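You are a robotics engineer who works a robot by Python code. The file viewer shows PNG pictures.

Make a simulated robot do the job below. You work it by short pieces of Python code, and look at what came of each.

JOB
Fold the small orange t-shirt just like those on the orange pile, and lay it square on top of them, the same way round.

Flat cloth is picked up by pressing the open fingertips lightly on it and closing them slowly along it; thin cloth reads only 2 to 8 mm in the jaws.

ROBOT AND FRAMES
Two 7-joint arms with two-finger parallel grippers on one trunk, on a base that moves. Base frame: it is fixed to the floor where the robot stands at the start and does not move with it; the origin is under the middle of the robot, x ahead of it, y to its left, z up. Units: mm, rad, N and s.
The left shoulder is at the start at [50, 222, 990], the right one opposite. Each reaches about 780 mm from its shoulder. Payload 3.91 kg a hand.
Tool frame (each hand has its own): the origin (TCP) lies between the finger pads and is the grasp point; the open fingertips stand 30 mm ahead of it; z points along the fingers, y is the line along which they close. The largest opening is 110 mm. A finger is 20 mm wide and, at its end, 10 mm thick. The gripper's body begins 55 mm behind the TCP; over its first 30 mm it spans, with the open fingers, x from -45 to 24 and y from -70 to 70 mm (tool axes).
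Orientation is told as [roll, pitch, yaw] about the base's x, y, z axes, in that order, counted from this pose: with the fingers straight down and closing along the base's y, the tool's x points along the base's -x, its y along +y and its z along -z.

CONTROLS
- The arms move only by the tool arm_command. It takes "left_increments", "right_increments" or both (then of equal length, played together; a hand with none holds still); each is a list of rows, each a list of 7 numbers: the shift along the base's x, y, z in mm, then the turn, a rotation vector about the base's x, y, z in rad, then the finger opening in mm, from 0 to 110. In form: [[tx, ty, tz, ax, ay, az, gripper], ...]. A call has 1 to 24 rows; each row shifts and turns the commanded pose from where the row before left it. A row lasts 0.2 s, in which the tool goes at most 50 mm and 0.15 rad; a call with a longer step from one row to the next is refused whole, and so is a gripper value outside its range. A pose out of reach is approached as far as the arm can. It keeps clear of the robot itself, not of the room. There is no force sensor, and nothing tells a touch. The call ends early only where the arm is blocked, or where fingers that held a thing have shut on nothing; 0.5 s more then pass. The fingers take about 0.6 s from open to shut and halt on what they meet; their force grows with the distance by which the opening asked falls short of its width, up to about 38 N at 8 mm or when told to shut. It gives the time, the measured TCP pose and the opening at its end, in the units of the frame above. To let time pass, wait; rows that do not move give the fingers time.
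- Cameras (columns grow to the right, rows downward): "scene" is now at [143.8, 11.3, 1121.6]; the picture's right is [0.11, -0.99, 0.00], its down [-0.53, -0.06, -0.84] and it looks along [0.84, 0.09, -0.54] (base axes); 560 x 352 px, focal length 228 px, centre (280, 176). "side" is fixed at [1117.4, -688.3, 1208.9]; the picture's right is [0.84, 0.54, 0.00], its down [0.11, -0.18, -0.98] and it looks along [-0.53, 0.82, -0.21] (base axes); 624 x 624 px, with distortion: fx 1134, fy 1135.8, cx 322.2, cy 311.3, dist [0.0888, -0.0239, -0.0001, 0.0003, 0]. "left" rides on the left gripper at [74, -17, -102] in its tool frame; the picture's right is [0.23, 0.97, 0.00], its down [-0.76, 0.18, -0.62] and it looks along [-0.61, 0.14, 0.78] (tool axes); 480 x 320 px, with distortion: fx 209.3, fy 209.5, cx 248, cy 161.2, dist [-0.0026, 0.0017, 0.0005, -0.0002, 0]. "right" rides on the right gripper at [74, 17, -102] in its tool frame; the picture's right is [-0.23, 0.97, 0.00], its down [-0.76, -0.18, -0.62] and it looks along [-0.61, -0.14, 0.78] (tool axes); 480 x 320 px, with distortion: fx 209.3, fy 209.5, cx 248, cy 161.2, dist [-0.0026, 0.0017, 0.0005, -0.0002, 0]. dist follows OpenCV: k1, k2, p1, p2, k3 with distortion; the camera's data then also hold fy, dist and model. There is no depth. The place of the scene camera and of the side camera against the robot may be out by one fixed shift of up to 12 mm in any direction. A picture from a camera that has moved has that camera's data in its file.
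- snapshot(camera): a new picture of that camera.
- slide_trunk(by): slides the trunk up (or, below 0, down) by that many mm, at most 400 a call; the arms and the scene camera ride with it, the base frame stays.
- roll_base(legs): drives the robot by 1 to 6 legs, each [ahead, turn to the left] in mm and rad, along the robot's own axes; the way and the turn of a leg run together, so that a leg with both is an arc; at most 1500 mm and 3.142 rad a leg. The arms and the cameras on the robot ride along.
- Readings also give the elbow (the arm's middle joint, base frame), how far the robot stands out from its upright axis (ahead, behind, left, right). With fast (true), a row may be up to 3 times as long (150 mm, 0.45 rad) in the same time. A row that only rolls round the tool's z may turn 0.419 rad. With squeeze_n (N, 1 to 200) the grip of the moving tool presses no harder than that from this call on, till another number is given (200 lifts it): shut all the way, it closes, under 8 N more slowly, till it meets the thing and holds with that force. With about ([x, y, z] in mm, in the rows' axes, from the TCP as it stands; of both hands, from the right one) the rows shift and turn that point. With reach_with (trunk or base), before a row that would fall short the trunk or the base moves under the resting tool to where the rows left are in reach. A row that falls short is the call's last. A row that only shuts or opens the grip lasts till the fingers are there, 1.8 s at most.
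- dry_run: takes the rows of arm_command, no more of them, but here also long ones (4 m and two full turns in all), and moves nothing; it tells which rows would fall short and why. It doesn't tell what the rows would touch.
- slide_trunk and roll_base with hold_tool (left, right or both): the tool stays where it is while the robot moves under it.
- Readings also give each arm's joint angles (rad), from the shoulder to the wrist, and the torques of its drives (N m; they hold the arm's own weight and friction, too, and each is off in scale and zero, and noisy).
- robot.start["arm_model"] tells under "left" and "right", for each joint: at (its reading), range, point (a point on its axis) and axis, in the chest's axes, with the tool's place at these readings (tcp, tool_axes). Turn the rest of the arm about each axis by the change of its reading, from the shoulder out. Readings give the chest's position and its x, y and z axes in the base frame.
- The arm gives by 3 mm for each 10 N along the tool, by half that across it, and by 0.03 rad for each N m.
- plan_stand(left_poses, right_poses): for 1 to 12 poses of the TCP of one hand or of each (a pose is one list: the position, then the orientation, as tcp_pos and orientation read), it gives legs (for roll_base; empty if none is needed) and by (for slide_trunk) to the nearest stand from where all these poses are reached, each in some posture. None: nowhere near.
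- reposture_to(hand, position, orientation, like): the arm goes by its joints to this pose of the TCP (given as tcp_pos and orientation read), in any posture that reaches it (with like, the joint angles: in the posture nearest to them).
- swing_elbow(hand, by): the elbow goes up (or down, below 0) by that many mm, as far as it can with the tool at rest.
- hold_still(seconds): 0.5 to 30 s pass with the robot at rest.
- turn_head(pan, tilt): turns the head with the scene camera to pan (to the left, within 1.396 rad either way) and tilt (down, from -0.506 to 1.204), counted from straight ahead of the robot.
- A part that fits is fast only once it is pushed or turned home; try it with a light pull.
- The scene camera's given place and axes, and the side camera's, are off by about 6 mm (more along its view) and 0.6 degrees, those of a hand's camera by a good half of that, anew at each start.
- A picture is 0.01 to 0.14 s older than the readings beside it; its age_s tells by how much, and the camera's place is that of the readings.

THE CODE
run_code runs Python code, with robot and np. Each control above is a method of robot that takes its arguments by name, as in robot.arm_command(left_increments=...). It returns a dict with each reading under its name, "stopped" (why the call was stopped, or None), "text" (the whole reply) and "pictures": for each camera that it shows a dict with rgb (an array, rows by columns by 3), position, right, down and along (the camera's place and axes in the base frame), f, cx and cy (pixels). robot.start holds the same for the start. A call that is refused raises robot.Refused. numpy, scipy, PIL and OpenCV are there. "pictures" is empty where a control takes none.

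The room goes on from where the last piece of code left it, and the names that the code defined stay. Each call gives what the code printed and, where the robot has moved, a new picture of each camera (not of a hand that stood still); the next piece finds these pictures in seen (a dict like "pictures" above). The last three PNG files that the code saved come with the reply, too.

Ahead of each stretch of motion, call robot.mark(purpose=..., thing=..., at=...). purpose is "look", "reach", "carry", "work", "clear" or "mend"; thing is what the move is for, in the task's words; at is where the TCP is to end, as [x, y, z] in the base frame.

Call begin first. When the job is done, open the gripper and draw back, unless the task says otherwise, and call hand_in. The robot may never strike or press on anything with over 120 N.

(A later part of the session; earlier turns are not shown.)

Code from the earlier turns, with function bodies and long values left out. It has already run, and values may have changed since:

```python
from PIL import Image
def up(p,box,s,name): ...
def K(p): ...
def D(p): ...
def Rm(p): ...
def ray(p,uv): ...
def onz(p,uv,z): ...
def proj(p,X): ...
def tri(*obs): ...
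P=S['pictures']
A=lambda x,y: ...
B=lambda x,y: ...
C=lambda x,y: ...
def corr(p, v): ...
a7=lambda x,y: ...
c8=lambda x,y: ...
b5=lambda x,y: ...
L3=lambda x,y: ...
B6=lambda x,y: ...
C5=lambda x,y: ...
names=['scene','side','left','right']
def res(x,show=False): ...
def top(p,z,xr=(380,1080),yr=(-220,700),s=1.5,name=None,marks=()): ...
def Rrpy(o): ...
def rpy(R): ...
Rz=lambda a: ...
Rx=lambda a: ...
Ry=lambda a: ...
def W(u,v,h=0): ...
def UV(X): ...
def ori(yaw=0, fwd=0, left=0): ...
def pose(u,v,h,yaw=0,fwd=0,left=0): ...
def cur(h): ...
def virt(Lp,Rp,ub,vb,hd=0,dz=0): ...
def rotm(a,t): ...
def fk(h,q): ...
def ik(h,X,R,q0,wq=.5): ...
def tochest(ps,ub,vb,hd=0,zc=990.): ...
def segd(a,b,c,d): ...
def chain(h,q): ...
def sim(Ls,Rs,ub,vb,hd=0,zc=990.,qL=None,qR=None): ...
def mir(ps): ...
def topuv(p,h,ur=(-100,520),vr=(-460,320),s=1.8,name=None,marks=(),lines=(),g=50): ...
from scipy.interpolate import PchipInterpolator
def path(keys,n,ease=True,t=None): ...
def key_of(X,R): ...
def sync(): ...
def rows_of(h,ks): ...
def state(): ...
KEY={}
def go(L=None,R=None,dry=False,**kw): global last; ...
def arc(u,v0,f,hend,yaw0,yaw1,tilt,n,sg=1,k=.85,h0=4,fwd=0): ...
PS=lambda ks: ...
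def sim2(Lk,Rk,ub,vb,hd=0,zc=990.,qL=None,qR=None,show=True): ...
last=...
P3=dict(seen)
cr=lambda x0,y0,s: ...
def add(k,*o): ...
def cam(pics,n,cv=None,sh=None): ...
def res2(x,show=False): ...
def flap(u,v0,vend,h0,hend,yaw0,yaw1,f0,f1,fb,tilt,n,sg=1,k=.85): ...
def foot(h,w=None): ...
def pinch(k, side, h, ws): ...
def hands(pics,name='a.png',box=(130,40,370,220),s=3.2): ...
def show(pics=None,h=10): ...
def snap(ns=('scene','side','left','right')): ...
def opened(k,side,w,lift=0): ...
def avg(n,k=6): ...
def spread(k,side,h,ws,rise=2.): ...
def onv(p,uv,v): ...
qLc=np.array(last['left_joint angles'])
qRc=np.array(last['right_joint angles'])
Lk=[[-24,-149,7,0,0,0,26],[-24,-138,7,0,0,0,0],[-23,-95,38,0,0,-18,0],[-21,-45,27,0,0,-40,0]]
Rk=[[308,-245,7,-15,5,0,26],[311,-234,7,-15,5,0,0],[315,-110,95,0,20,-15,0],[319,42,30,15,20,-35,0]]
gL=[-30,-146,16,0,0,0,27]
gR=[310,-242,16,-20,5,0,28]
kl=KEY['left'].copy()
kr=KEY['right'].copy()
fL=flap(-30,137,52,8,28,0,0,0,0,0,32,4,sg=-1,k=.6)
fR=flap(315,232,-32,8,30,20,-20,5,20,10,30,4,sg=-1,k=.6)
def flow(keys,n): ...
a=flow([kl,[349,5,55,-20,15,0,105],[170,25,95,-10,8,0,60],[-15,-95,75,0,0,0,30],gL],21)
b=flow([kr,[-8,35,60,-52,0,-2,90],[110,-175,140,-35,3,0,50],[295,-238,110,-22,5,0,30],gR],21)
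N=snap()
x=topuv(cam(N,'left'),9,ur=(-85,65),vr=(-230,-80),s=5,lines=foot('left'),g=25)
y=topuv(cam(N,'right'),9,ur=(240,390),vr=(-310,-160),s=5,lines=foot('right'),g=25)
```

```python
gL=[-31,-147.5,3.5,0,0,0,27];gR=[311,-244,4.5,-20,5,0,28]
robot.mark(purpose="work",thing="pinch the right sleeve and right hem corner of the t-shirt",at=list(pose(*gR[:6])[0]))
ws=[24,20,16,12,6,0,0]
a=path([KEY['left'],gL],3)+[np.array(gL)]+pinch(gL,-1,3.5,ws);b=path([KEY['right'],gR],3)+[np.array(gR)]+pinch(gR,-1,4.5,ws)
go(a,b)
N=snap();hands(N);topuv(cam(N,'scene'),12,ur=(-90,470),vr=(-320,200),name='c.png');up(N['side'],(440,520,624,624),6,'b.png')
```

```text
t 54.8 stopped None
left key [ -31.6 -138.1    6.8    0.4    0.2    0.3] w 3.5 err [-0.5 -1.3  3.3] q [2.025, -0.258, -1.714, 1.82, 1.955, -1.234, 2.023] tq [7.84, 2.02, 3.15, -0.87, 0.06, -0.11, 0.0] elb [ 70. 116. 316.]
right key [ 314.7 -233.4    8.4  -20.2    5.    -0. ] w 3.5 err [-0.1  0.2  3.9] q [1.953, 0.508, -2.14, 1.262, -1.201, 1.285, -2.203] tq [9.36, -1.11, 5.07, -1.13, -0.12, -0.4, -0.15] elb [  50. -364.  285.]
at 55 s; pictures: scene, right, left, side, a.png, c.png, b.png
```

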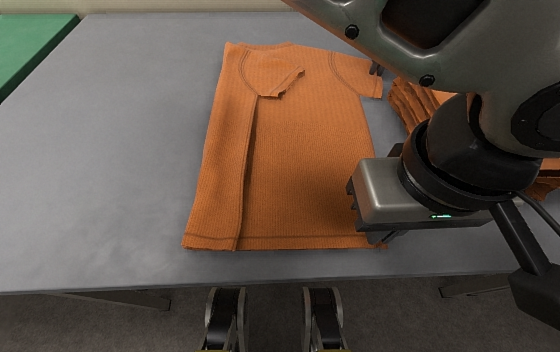

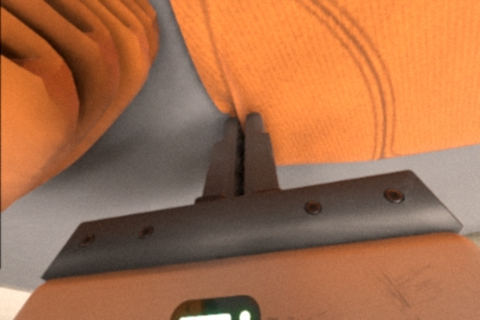

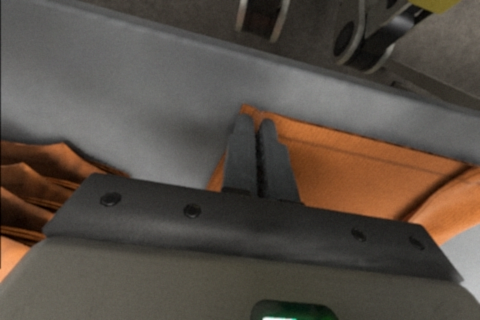

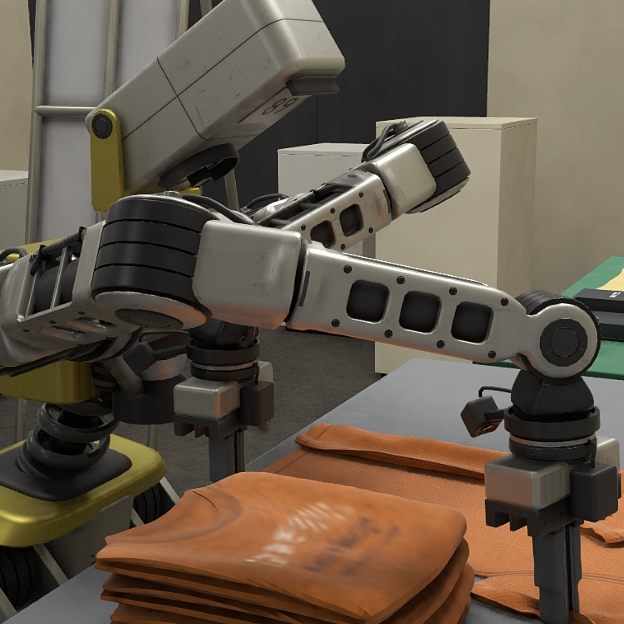

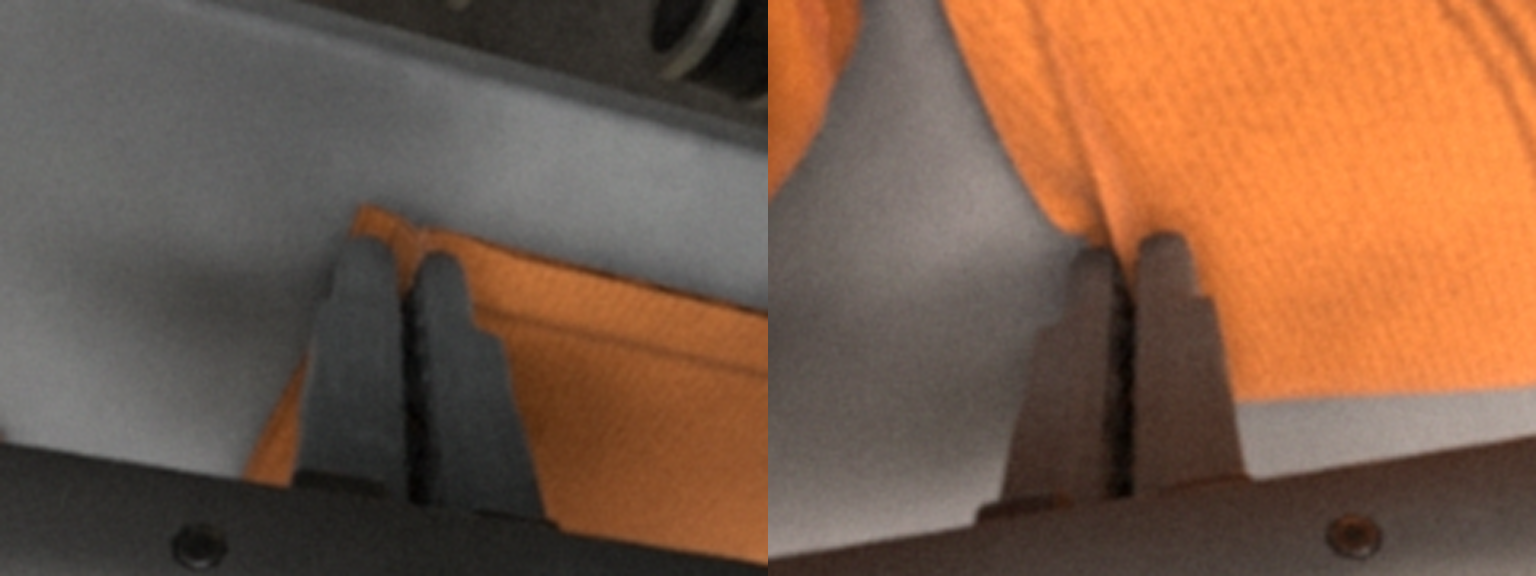

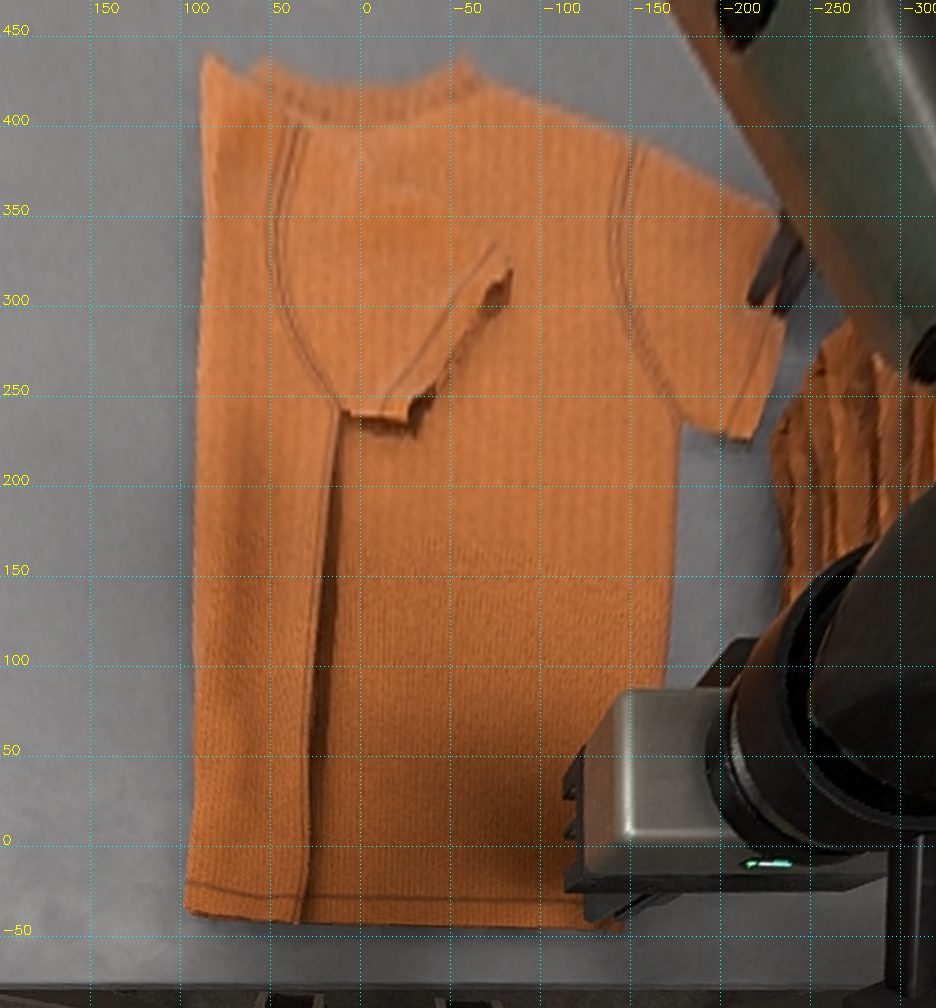

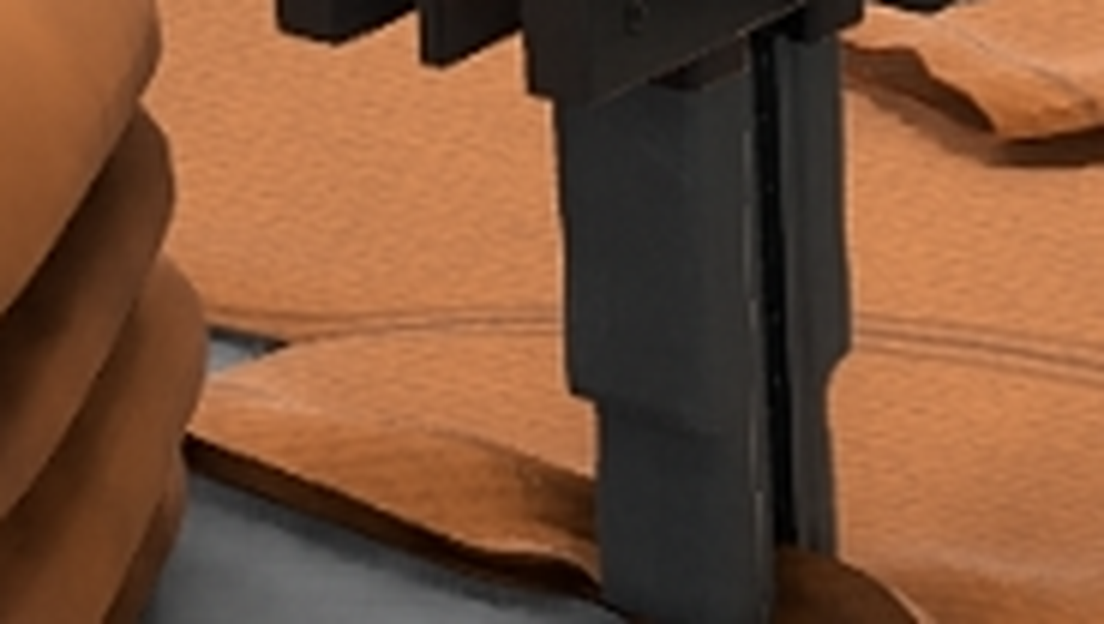

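```python
fL=flap(-31,137.5,60,7,26,0,0,0,0,0,30,16,sg=-1,k=.5);fR=flap(315,233.5,-14,8,33,20,-20,5,20,8,28,16,sg=-1,k=.55)
for i in range(16):
    fL[i][0]+=2*(fL[i][1]+137.5)/77;fR[i][0]+=7*(fR[i][1]+233.5)/247
go(fL,fR,dry=True)
robot.mark(purpose="work",thing="fold the right side of the t-shirt in",at=list(pose(*fR[-1][:6])[0]))
go(fL,fR)
def show2(N,h=14):
    hands(N,box=(60,0,420,240),s=2.1);up(N['side'],(250,380,624,624),4,'b.png');topuv(cam(N,'scene'),h,ur=(-90,470),vr=(-280,200),s=2,name='c.png')
N=snap();show2(N)
```

```text
max step [(np.float64(12.8), np.float64(0.049)), (np.float64(36.5), np.float64(0.09))] every row is in reach
t 58.5 stopped None
left key [-29.5 -61.1  26.4   0.2  -0.1 -29.7] w 3.5 err [-0.3 -1.3  0.5] q [1.97, 0.368, -1.763, 2.468, 1.452, -0.82, 2.241] tq [8.86, 0.9, 4.3, -1.22, -0.27, 0.43, 0.06] elb [ 85. 299. 302.]
right key [321.2  14.4  32.8  20.1  19.8 -27.8] w 3.5 err [-0.8  0.3 -0.1] q [1.963, -0.201, -2.093, 1.131, -1.539, 1.346, -2.327] tq [11.03, 4.85, 5.27, -2.26, -0.78, 0.11, -0.19] elb [  74. -158.  296.]
at 59 s; pictures: scene, right, left, side, a.png, b.png, c.png
```

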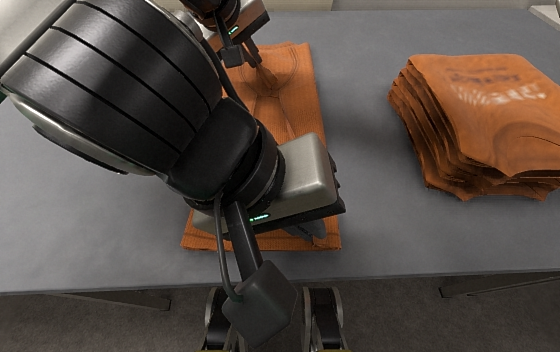

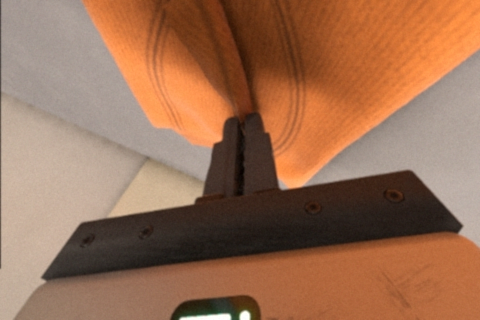

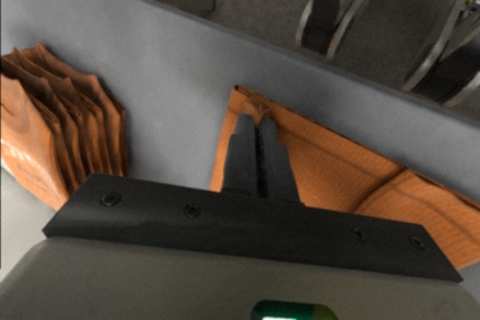

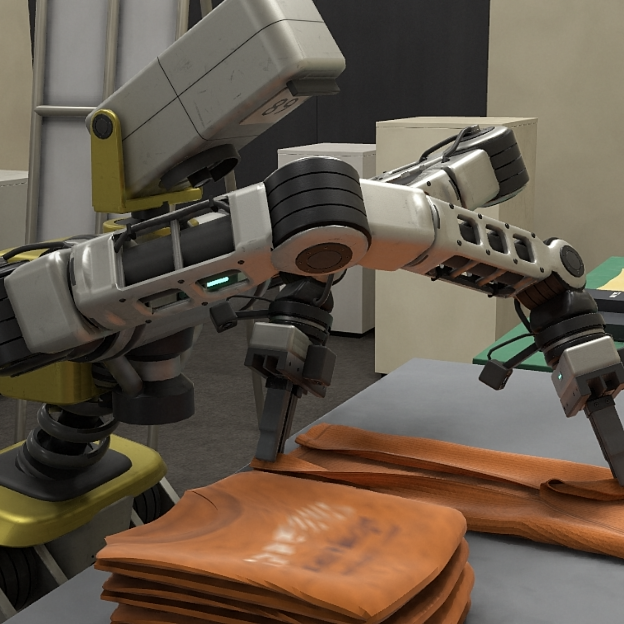

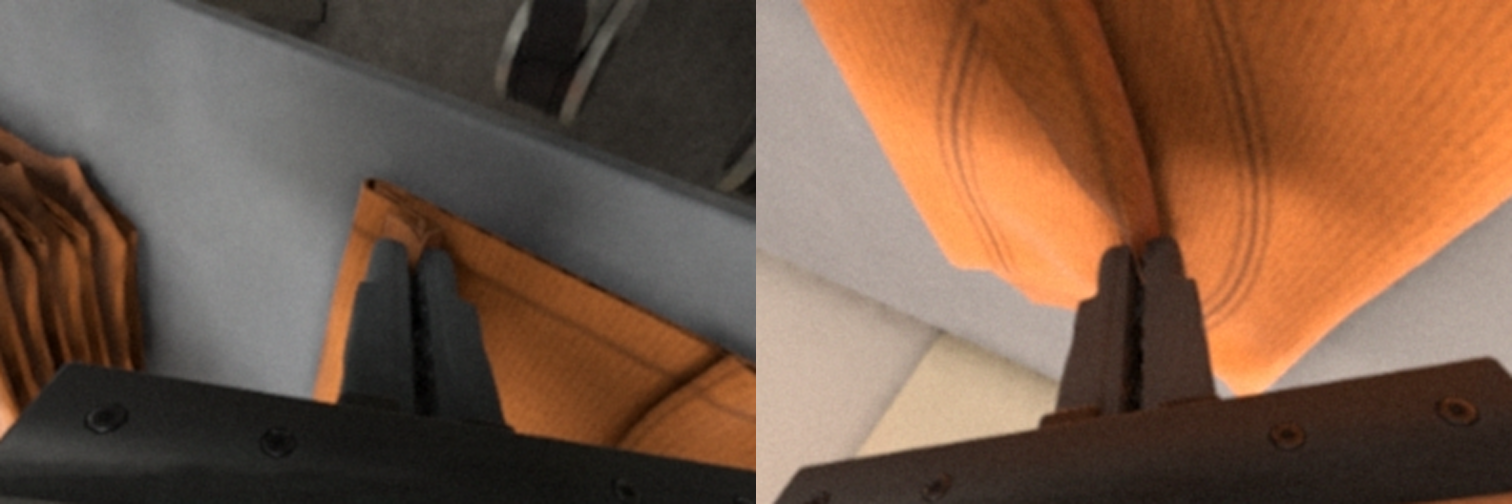

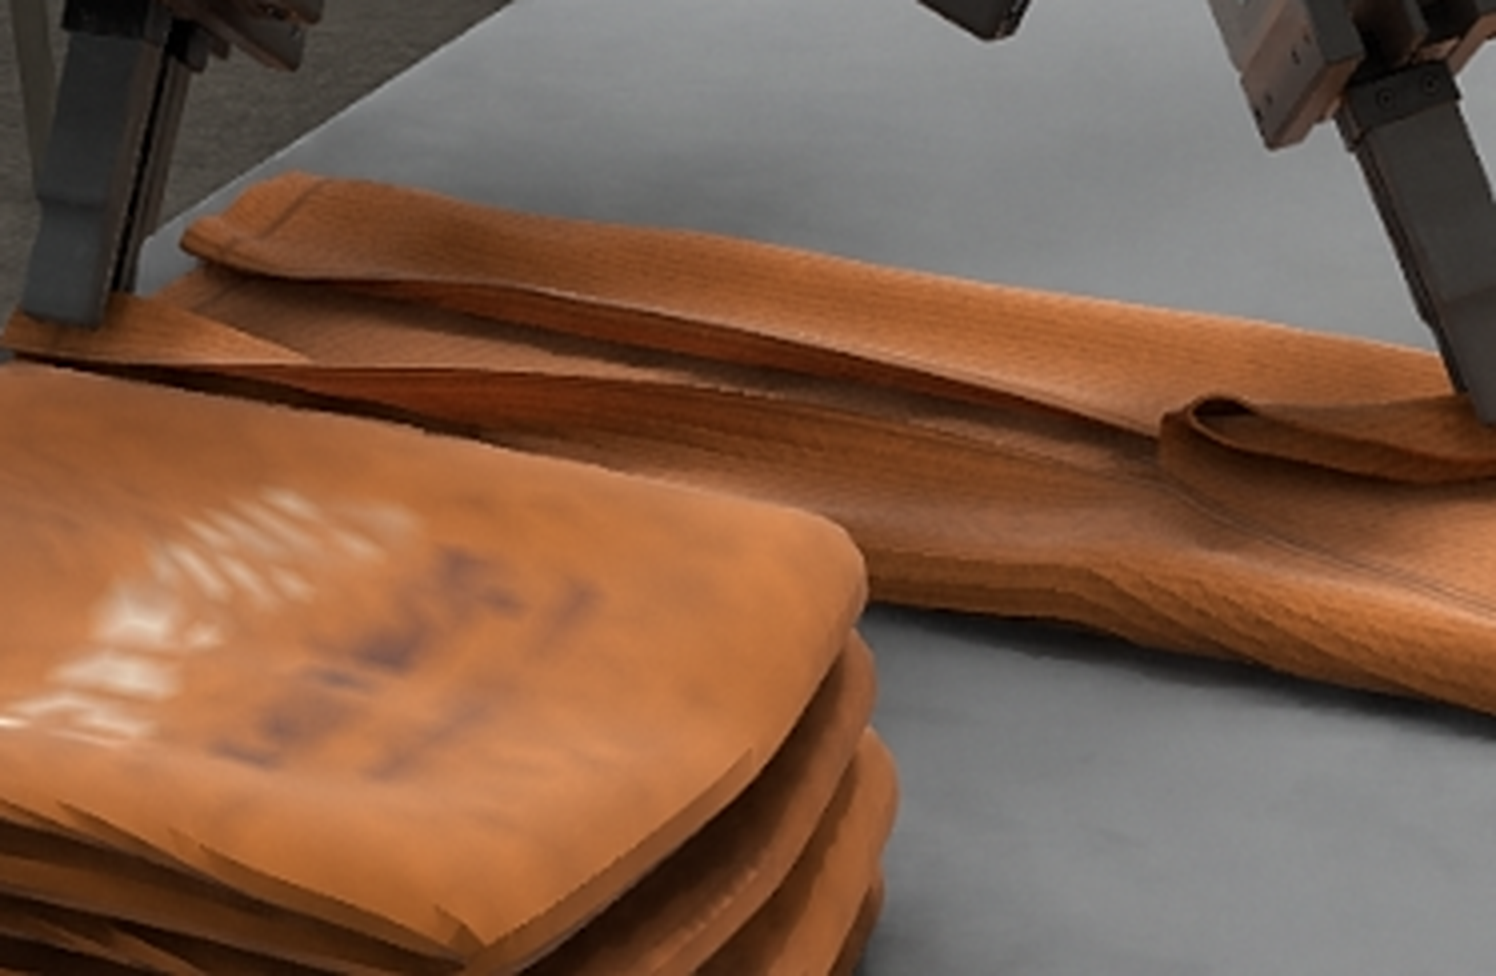

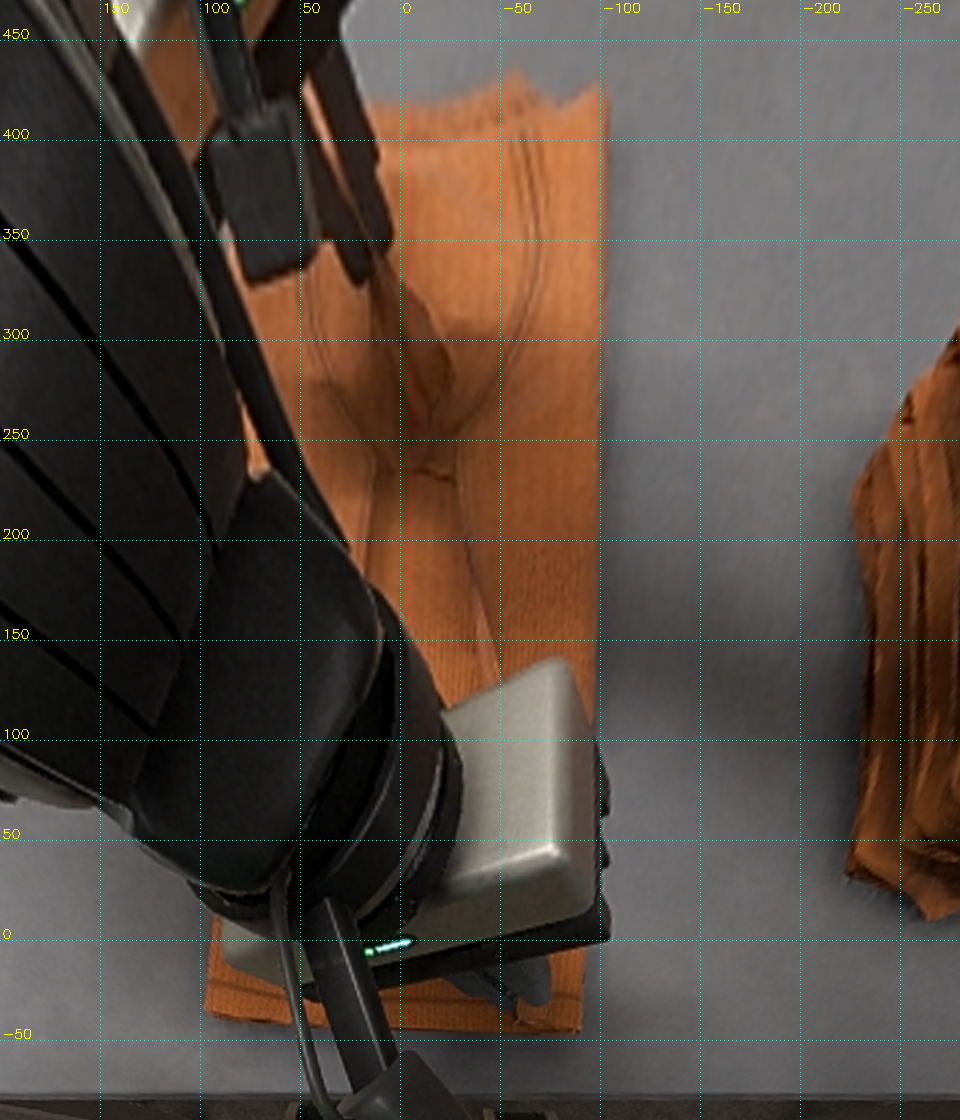

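```python
kl=np.array([-29,-47,25,0,0,-28,0.]);kr=np.array([322,26,31,20,20,-30,0.])
a=path([KEY['left'],kl],3);b=path([KEY['right'],kr],3)
for w in(10,16):a.append(opened(kl,-1,w));b.append(opened(kr,-1,w))
a+=flow([a[-1],[-29,-40,23,0,0,-10,16],[-29,-8,20,0,0,0,16],[-20,-10,62,0,0,0,14]],9)
b+=flow([b[-1],[321,32,27,20,20,-12,16],[312,68,26,20,20,-2,16],[312,60,68,18,18,0,14]],9)
go(a,b,dry=True)
robot.mark(purpose="clear",thing="the t-shirt's right fold",at=list(pose(*b[-1][:6])[0]))
go(a,b)
N=snap();show2(N)
```

```text
max step [(np.float64(20.6), np.float64(0.114)), (np.float64(20.2), np.float64(0.119))] every row is in reach
t 62.1 stopped None
left key [-20.5 -10.6  63.2   0.2  -0.3   0.2] w 15.7 err [-0.2 -0.7  1.2] q [2.14, 0.215, -1.639, 2.22, 2.068, -1.295, 1.955] tq [9.1, 1.72, 4.2, -2.63, -0.07, 0.02, 0.04] elb [ 69. 255. 353.]
right key [312.1  60.6  67.6  18.1  18.1   0.1] w 13.3 err [-0.   0.5 -0.4] q [1.901, -0.052, -1.813, 1.072, -1.372, 1.274, -2.382] tq [11.26, 2.16, 7.01, -1.78, -0.32, -0.25, -0.2] elb [  85. -200.  286.]
at 62 s; pictures: scene, right, left, side, a.png, b.png, c.png
```

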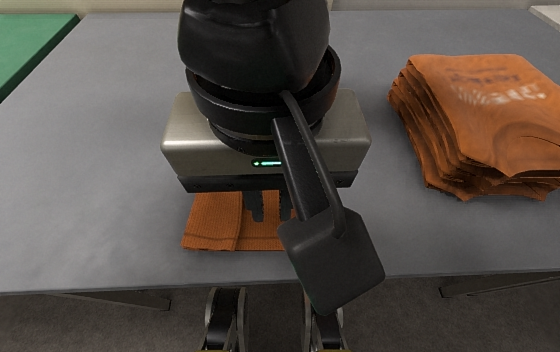

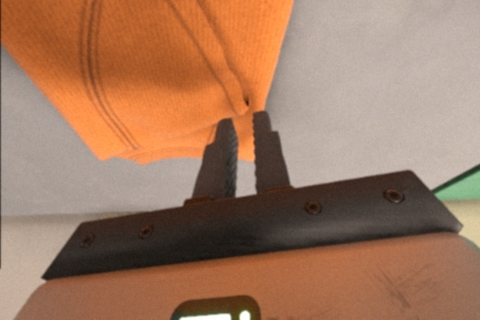

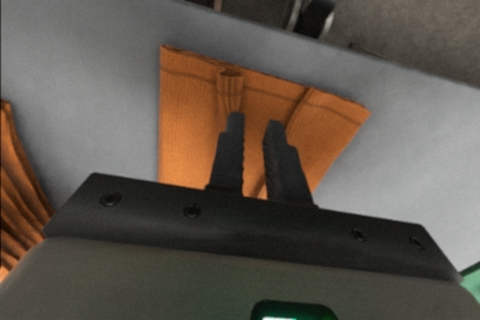

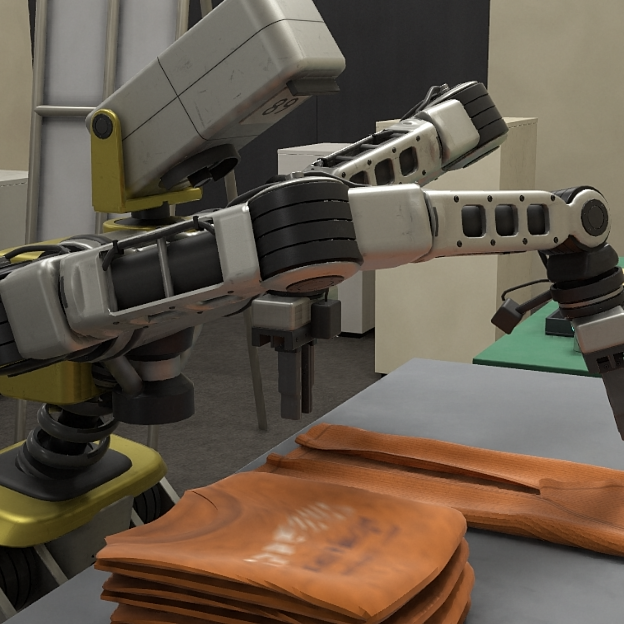

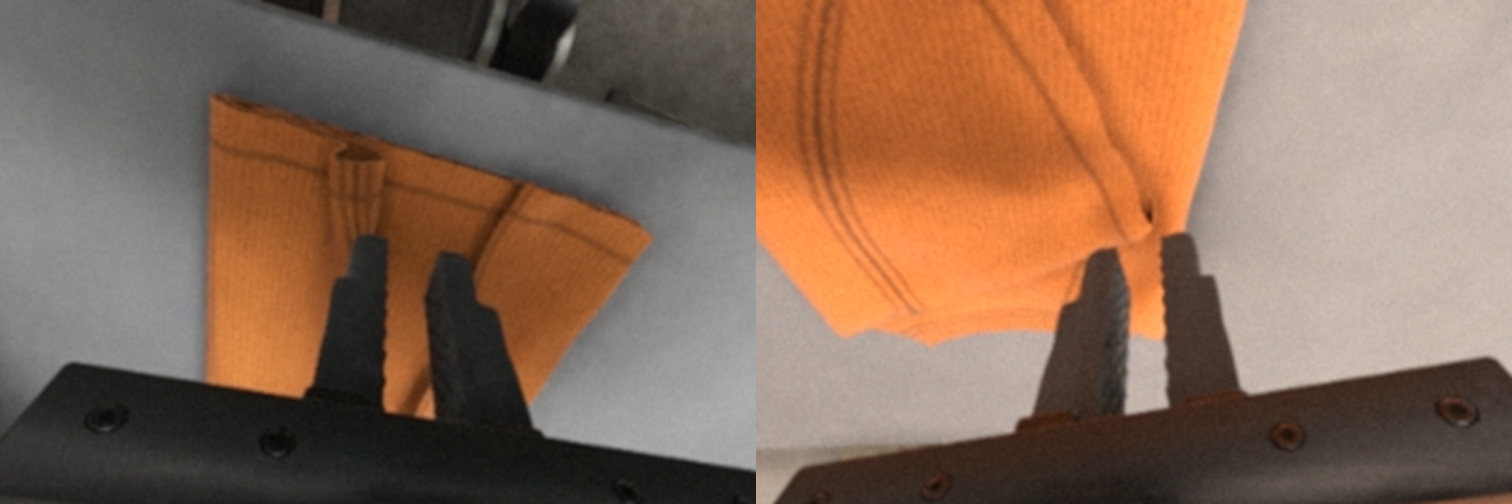

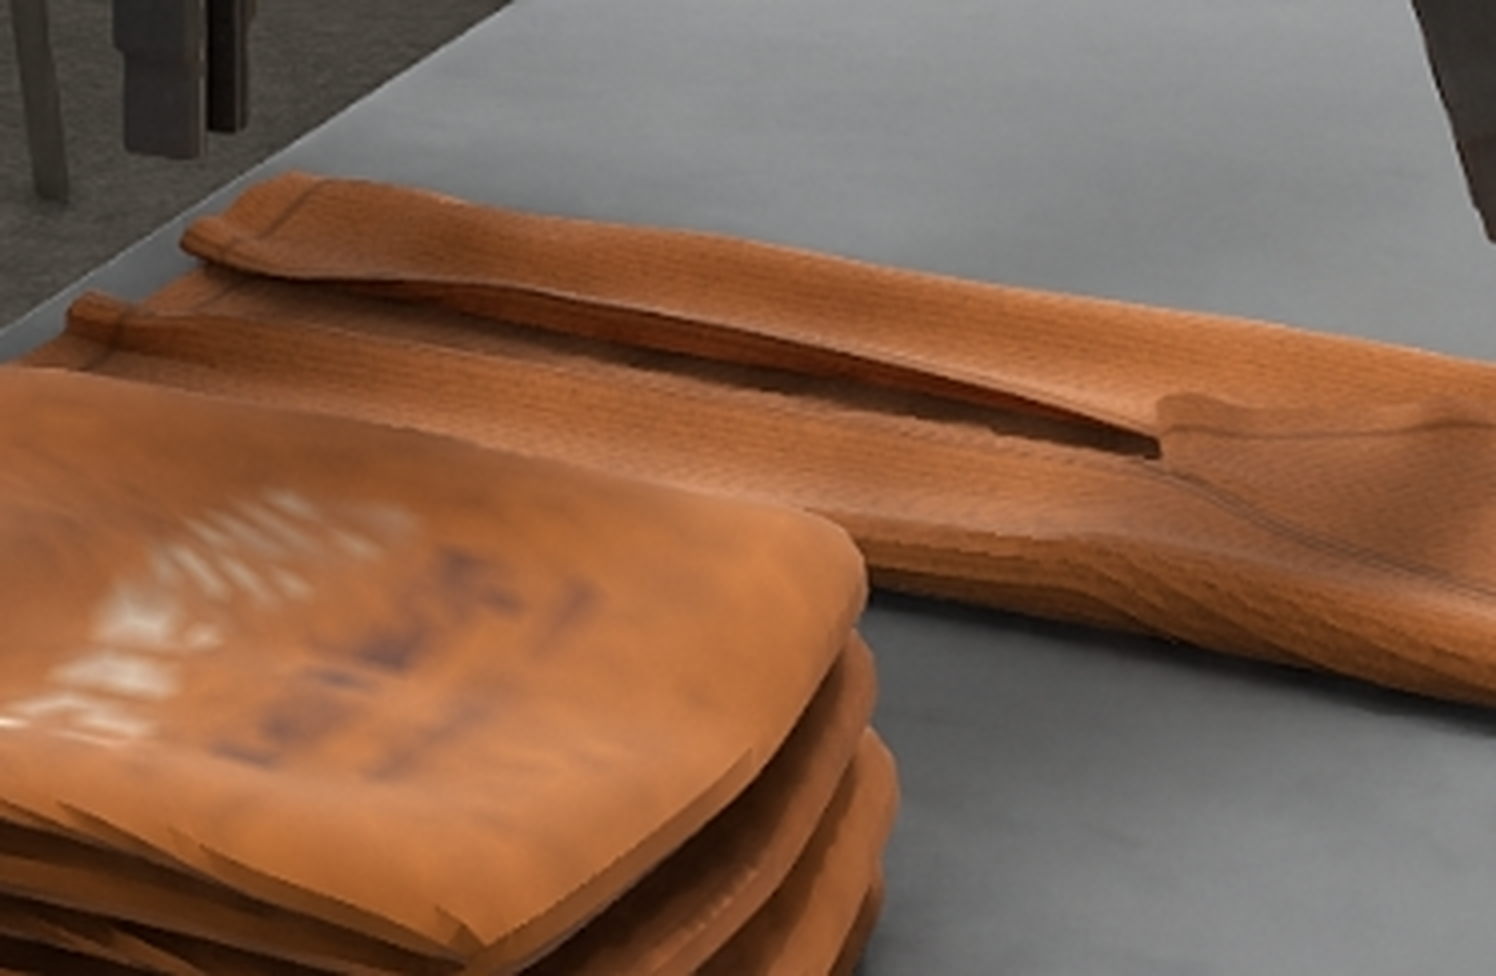

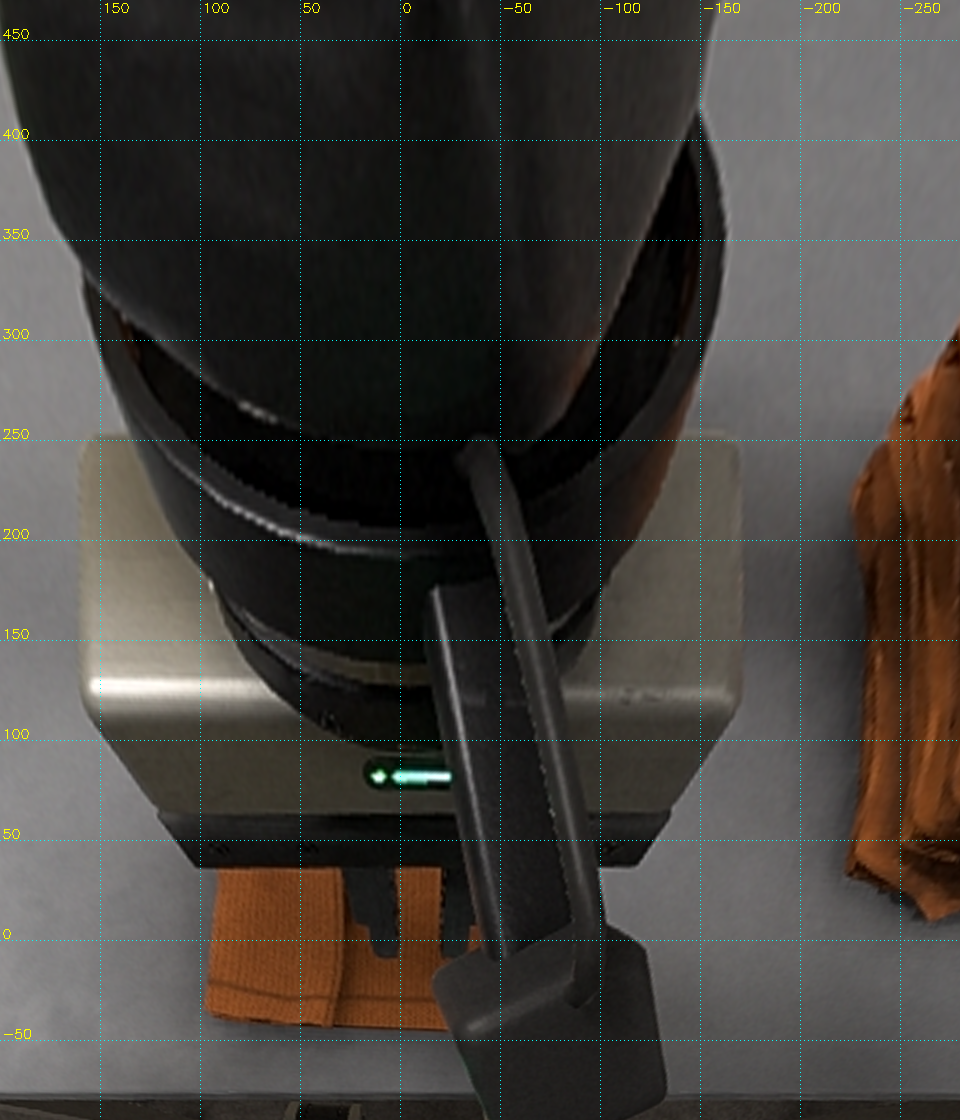

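```python
N={n:avg(n) for n in names}
a=topuv(cam(N,'left'),14,ur=(-80,100),vr=(-120,120),s=4,g=25,name='a.png')
b=topuv(cam(N,'right'),14,ur=(240,480),vr=(-130,130),s=4,g=25,name='b.png')
x=topuv(cam(P,'scene'),78,ur=(-30,280),vr=(-460,-200),s=2,g=25);y=topuv(cam(P3,'scene'),78,ur=(-30,280),vr=(-460,-200),s=2,g=25);z=topuv(cam(P,'side'),78,ur=(-30,280),vr=(-460,-200),s=2,g=25)
Image.fromarray(np.hstack([x,y,z])).save('c.png')
```

```text
at 62 s; pictures: a.png, b.png, c.png
```

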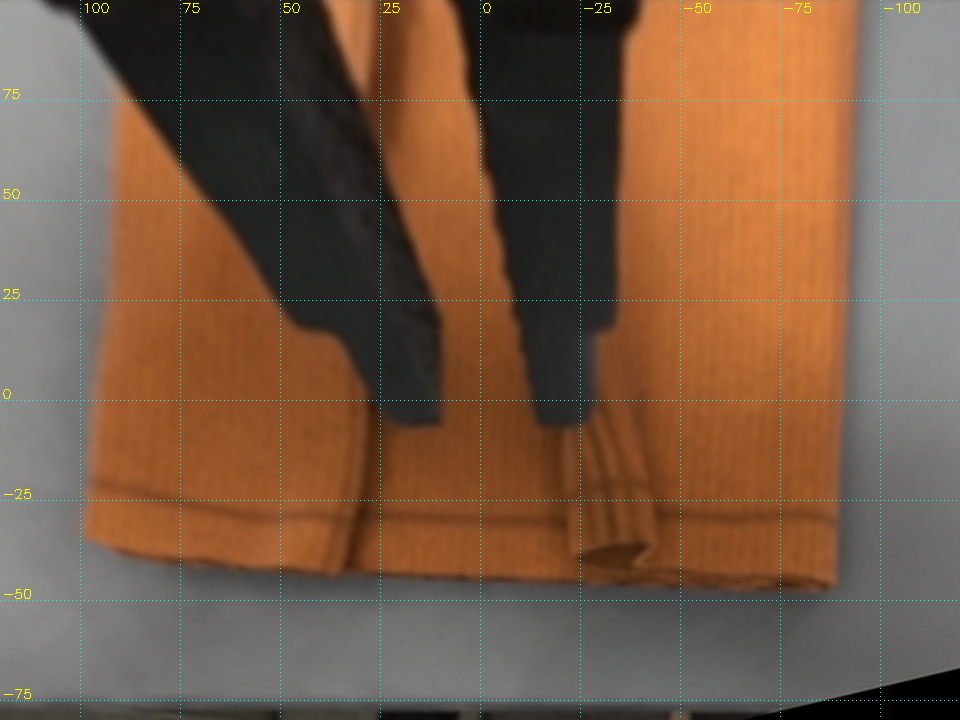

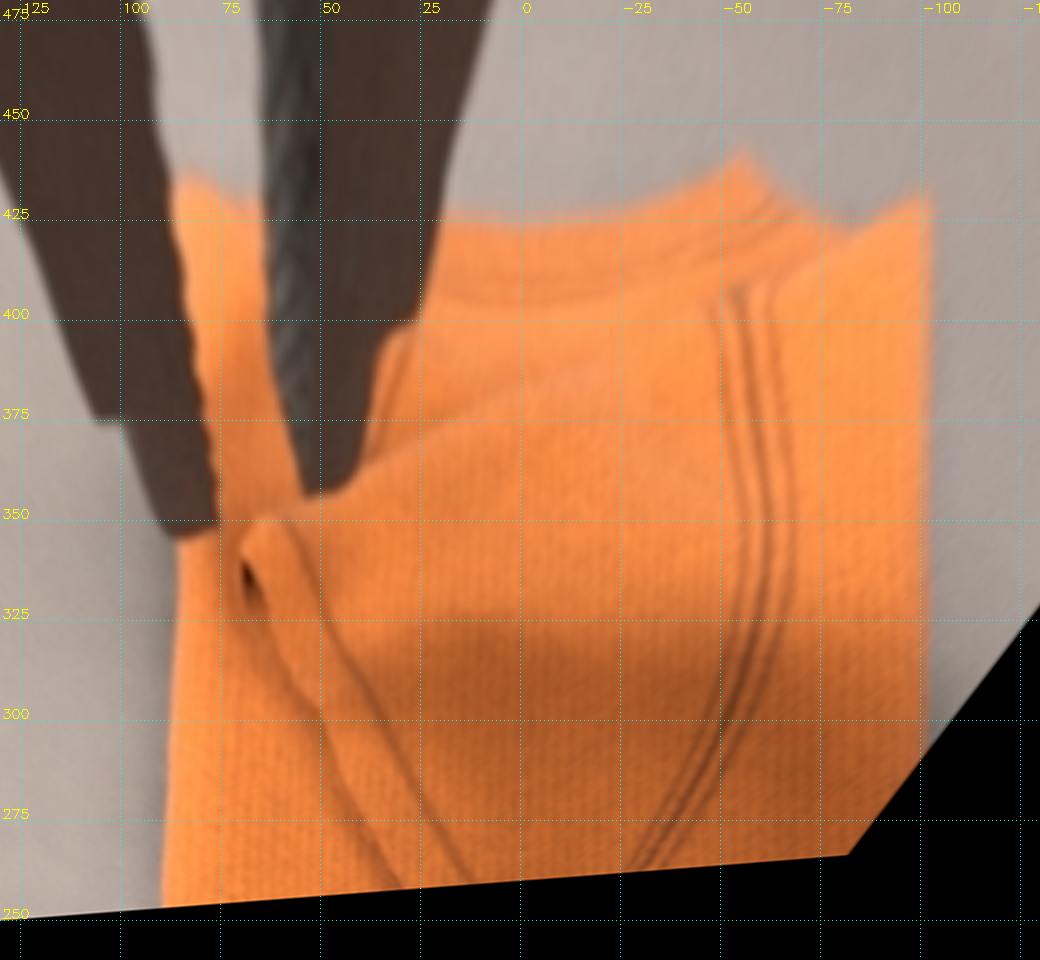

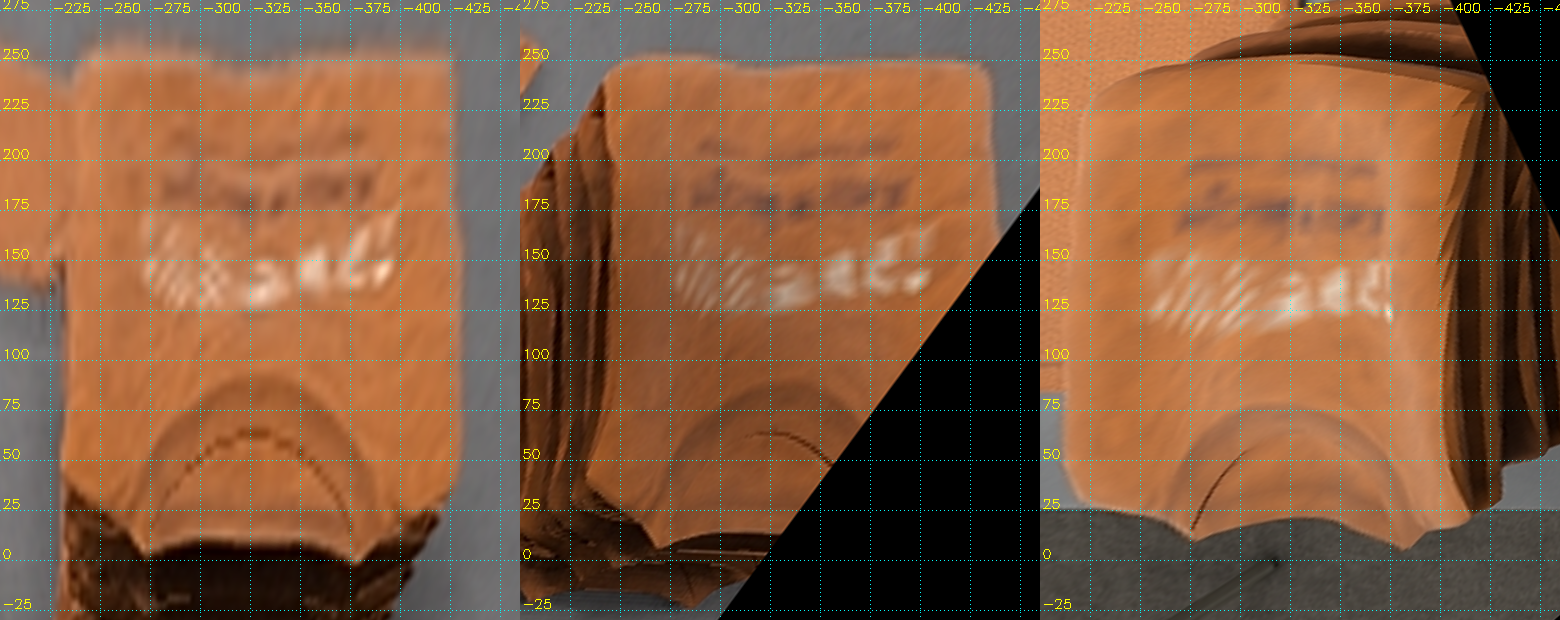

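```python
qLc=np.array(last['left_joint angles']);qRc=np.array(last['right_joint angles'])
def half(u0,v0,u1,v1,h0,h1,lean0,lean1,t1,n,k=.85):
    out=[];r=(u1-u0)/2
    for i in range(1,n+1):
        s=i/n;s=s-0.55*np.sin(2*np.pi*s)/(2*np.pi);ph=np.pi*s;e=(1-np.cos(ph))/2
        out.append(np.array([u0+2*r*e,v0+(v1-v0)*e,h0+(h1-h0)*s+k*r*np.sin(ph),-90,lean0+(lean1-lean0)*s,t1*e,0]))
    return out
Lk=[[-16,83,9,-90,12,0,30]]+half(-4,83,392,71,9,38,12,22,14,6,.8);Rk=[[-24,-74,9,-90,-8,0,30]]+half(-12,-74,390,-88,9,38,-8,-20,14,6,.8)
qa,qb=sim2(Lk,Rk,-240,0,-.04,qL=np.array([2.1,.5,-1.7,2.2,2.,-1.2,.4]),qR=np.array([2.3,.3,-1.9,2.2,-.9,1.1,0]))
print('carry')
Lc=[[215,73,14,-90,20,0,0],[170,20,190,-90,20,0,0],[70,-130,340,-90,20,-5,0],[-5,-250,300,-90,20,-15,0],[120,-250,220,-90,20,-15,0],[232,-250,115,-90,20,-15,0],[262,-250,115,-90,20,-5,0]]
Rc=[[k[0],k[1]-156,k[2],-90,0,k[5],0] for k in Lc]
for ub,vb,hd,zc in((-215,-4,-.3,1140),(-215,-4,-.35,1200),(-235,-200,0,1170)):
    print(ub,vb,hd,zc);sim2(Lc,Rc,ub,vb,hd,zc,qL=qa,qR=qb)
```

```text
L [ 2.76  0.21 -2.54  2.48  2.69 -0.47 -0.61] 26 wr [251. 121.  33.] R [ 2.33  0.44 -2.06  2.48 -1.17  0.87  0.14] 9 wr [230. -88.  33.] d 173
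 L [ 2.92  0.36 -2.54  2.48  2.73 -0.6  -0.65] 7 wr [246. 138.  78.] R [ 2.39  0.57 -1.97  2.44 -1.03  1.    0.  ] 0 wr [ 239. -100.   79.] d 189
 L [ 2.94  0.52 -2.46  2.26  2.68 -0.9  -0.66] 0 wr [284. 148. 149.] R [ 2.43  0.64 -1.87  2.19 -0.87  1.22 -0.23] 0 wr [ 287. -107.  154.] d 197
 L [ 2.7   0.44 -2.44  1.74  2.67 -1.07 -0.88] 0 wr [403. 158. 196.] R [ 2.31  0.54 -1.88  1.67 -0.91  1.35 -0.58] 0 wr [ 408. -118.  201.] d 206
 L [ 2.33  0.31 -2.42  1.24  2.64 -1.05 -1.11] 0 wr [522. 167. 153.] R [ 2.07  0.35 -1.91  1.14 -0.98  1.29 -0.92] 0 wr [ 530. -129.  158.] d 215
 L [ 2.1   0.26 -2.4   1.04  2.63 -0.98 -1.22] 0 wr [569. 173.  84.] R [ 1.89  0.27 -1.91  0.92 -1.01  1.19 -1.09] 0 wr [ 578. -136.   88.] d 221
 L [ 2.02  0.26 -2.4   1.03  2.63 -0.9  -1.26] 0 wr [576. 177.  41.] R [ 1.8   0.27 -1.92  0.91 -1.02  1.11 -1.12] 0 wr [ 586. -140.   44.] d 224
carry
-215 -4 -0.3 1140
 L [ 1.96  0.92 -2.54  2.03  1.67 -0.56 -0.38] 0 wr [ 366.  273. -124.] R [ 1.72 -0.08 -2.18  1.34 -1.24  1.02 -0.6 ] 0 wr [ 434.   52. -111.] d 187
 L [ 2.38  0.9  -2.3   2.23  2.   -0.92 -0.21] 0 wr [339. 209.  52.] R [ 2.11  0.23 -1.99  1.69 -1.06  1.26 -0.61] 0 wr [407. -12.  65.] d 187
 L [ 2.51  0.39 -1.86  1.91  2.49 -1.08  0.05] 0 wr [305.  41. 201.] R [ 2.42  0.75 -1.91  1.82 -0.87  1.75 -0.86] 0 wr [ 374. -179.  214.] d 187
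 L [ 2.37 -0.02 -1.8   1.65  2.58 -0.94  0.16] 0 wr [302. -85. 155.] R [ 2.46  1.1  -2.08  1.9  -1.    1.98 -1.11] 0 wr [ 374. -305.  168.] d 187
 L [ 2.09  0.02 -1.97  1.45  2.47 -0.97 -0.13] 0 wr [422. -48.  75.] R [ 2.12  0.77 -2.1   1.51 -1.1   1.72 -1.26] 0 wr [ 493. -268.   88.] d 187
 L [ 1.75 -0.04 -2.05  0.98  2.42 -1.07 -0.48] 0 wr [529. -15. -30.] R [ 1.74  0.39 -2.1   0.84 -1.12  1.61 -1.51] 0 wr [ 600. -235.  -17.] d 187
 L [ 1.8  -0.05 -2.11  1.02  2.32 -0.96 -0.45] 0 wr [523. -17. -24.] R [ 1.76  0.43 -2.07  0.91 -1.16  1.44 -1.47] 0 wr [ 593. -237.  -11.] d 187
-215 -4 -0.35 1200
 L [ 1.78  0.94 -2.54  1.96  1.48 -0.45 -0.28] 0 wr [ 352.  290. -184.] R [ 1.56 -0.19 -2.22  1.16 -1.29  0.98 -0.66] 0 wr [ 431.   73. -171.] d 187
 L [ 2.23  0.98 -2.36  2.29  1.74 -0.83 -0.09] 0 wr [328. 225.  -8.] R [ 1.99  0.14 -2.05  1.66 -1.15  1.16 -0.59] 0 wr [407.   8.   5.] d 187
 L [ 2.38  0.45 -1.88  2.07  2.27 -0.97  0.21] 0 wr [302.  56. 141.] R [ 2.33  0.72 -1.97  1.91 -0.95  1.59 -0.86] 0 wr [ 382. -161.  154.] d 187
 L [ 2.22  0.01 -1.83  1.78  2.34 -0.83  0.32] 0 wr [306. -70.  95.] R [ 2.33  1.07 -2.12  1.95 -1.1   1.81 -1.12] 0 wr [ 389. -286.  108.] d 187
 L [ 1.94  0.1  -1.98  1.53  2.26 -0.89 -0.02] 0 wr [424. -27.  15.] R [ 1.98  0.7  -2.11  1.49 -1.15  1.59 -1.27] 0 wr [ 506. -243.   28.] d 187
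 L [ 1.61  0.04 -2.01  1.02  2.25 -0.99 -0.44] 0 wr [529.  11. -90.] R [ 1.59  0.25 -2.09  0.66 -1.14  1.54 -1.58] 0 wr [ 611. -205.  -77.] d 187
 L [ 1.66  0.03 -2.08  1.06  2.15 -0.89 -0.39] 0 wr [524.   9. -84.] R [ 1.62  0.31 -2.07  0.76 -1.18  1.37 -1.54] 0 wr [ 604. -207.  -71.] d 187
-235 -200 0 1170
 L [ 1.83  0.84 -2.54  1.55  2.31 -0.7  -1.41] 0 wr [ 450.  348. -154.] R [ 1.56 -0.33 -2.19  0.91 -1.16  1.09 -0.43] 0 wr [ 450.  117. -141.] d 187
 L [ 2.38  0.95 -2.54  1.94  2.23 -0.98 -1.01] 0 wr [405. 295.  22.] R [ 2.03 -0.02 -1.99  1.49 -1.05  1.22 -0.25] 0 wr [405.  64.  35.] d 187
 L [ 2.67  0.64 -2.21  2.08  2.64 -1.11 -0.58] 0 wr [323. 145. 171.] R [ 2.38  0.55 -1.82  1.97 -0.78  1.54 -0.26] 0 wr [324. -86. 184.] d 187
 L [ 2.55  0.27 -2.03  2.08  2.83 -0.85 -0.38] 0 wr [284.  25. 125.] R [ 2.39  1.04 -1.9   2.31 -0.77  1.69 -0.34] 0 wr [ 287. -206.  138.] d 187
 L [ 2.22  0.17 -2.2   1.72  2.69 -0.9  -0.62] 0 wr [409.  25.  45.] R [ 2.1   0.84 -2.04  1.93 -1.05  1.55 -0.61] 0 wr [ 412. -206.   58.] d 187
 L [ 1.82  0.03 -2.27  1.15  2.64 -1.03 -0.89] 0 wr [521.  25. -60.] R [ 1.78  0.58 -2.08  1.38 -1.14  1.43 -0.9 ] 0 wr [ 524. -206.  -47.] d 187
 L [ 1.87  0.02 -2.31  1.19  2.56 -0.88 -0.88] 0 wr [515.  25. -54.] R [ 1.81  0.6  -2.09  1.43 -1.25  1.3  -0.85] 0 wr [ 516. -206.  -41.] d 187
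at 62 s; pictures: none, as the robot has not moved
```

```python
sim2(Lk,Rk,-240,0,-.04,1140,qL=np.array([2.1,.5,-1.7,2.2,2.,-1.2,.4]),qR=np.array([2.3,.3,-1.9,2.2,-.9,1.1,0]))
pL=[-28,-63,7.5,0,0,6,12]
a=flow([KEY['left'],[-27,-56,42,0,0,5,12],pL],6)
for w in np.linspace(20,70,6):
    q=np.array(pL,float);q[1]+=(w-12)/2;q[2]+=(w-12)/2*np.sin(np.radians(5));q[5]=5;q[6]=w;a.append(q)
print(np.array(a).round(1));go(a,None,dry=True)
```

```text
L [ 1.58  0.66 -2.19  2.48  0.98 -1.01  0.42] 3 wr [ 222.  136. -122.] R [ 1.67  0.41 -2.22  2.43 -2.07  0.99  0.51] 0 wr [ 220.  -96. -118.] d 188
 L [ 1.88  0.64 -2.25  2.48  1.27 -0.87  0.32] 8 wr [247. 138. -76.] R [ 1.81  0.49 -2.12  2.45 -1.84  0.99  0.36] 0 wr [ 239. -100.  -71.] d 189
 L [ 2.05  0.78 -2.08  2.42  1.64 -0.97  0.02] 0 wr [284. 148.  -1.] R [ 1.95  0.63 -1.93  2.35 -1.48  1.07  0.04] 0 wr [ 287. -107.    4.] d 197
 L [ 2.01  0.73 -1.95  1.95  1.85 -1.06 -0.42] 0 wr [402. 157.  46.] R [ 1.93  0.62 -1.83  1.89 -1.32  1.16 -0.41] 0 wr [ 408. -118.   51.] d 206
 L [ 1.79  0.54 -1.91  1.39  1.89 -1.   -0.8 ] 0 wr [522. 167.   3.] R [ 1.73  0.43 -1.81  1.31 -1.31  1.09 -0.82] 0 wr [ 530. -129.    8.] d 215
 L [ 1.6   0.41 -1.87  1.06  1.92 -0.92 -1.03] 0 wr [569. 173. -66.] R [ 1.55  0.3  -1.79  0.95 -1.29  1.01 -1.07] 0 wr [ 578. -136.  -62.] d 221
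 L [ 1.5   0.36 -1.86  0.95  1.93 -0.87 -1.12] 0 wr [ 576.  177. -109.] R [ 1.45  0.25 -1.77  0.82 -1.28  0.95 -1.17] 0 wr [ 586. -140. -106.] d 224
[[-21.1 -17.1  61.7   0.    0.    0.7  13.7]
 [-23.2 -30.8  59.    0.    0.    2.2  13. ]
 [-26.1 -49.6  49.3   0.    0.    4.2  12.2]
 [-27.6 -60.3  30.3   0.    0.    5.6  12. ]
 [-28.  -62.7  15.2   0.    0.    5.9  12. ]
 [-28.  -63.    7.5   0.    0.    6.   12. ]
 [-28.  -59.    7.8   0.    0.    5.   20. ]
 [-28.  -54.    8.3   0.    0.    5.   30. ]
 [-28.  -49.    8.7   0.    0.    5.   40. ]
 [-28.  -44.    9.2   0.    0.    5.   50. ]
 [-28.  -39.    9.6   0.    0.    5.   60. ]
 [-28.  -34.   10.    0.    0.    5.   70. ]]
max step [(np.float64(22.3), np.float64(0.036))] every row is in reach
at 62 s; pictures: scene, side
```

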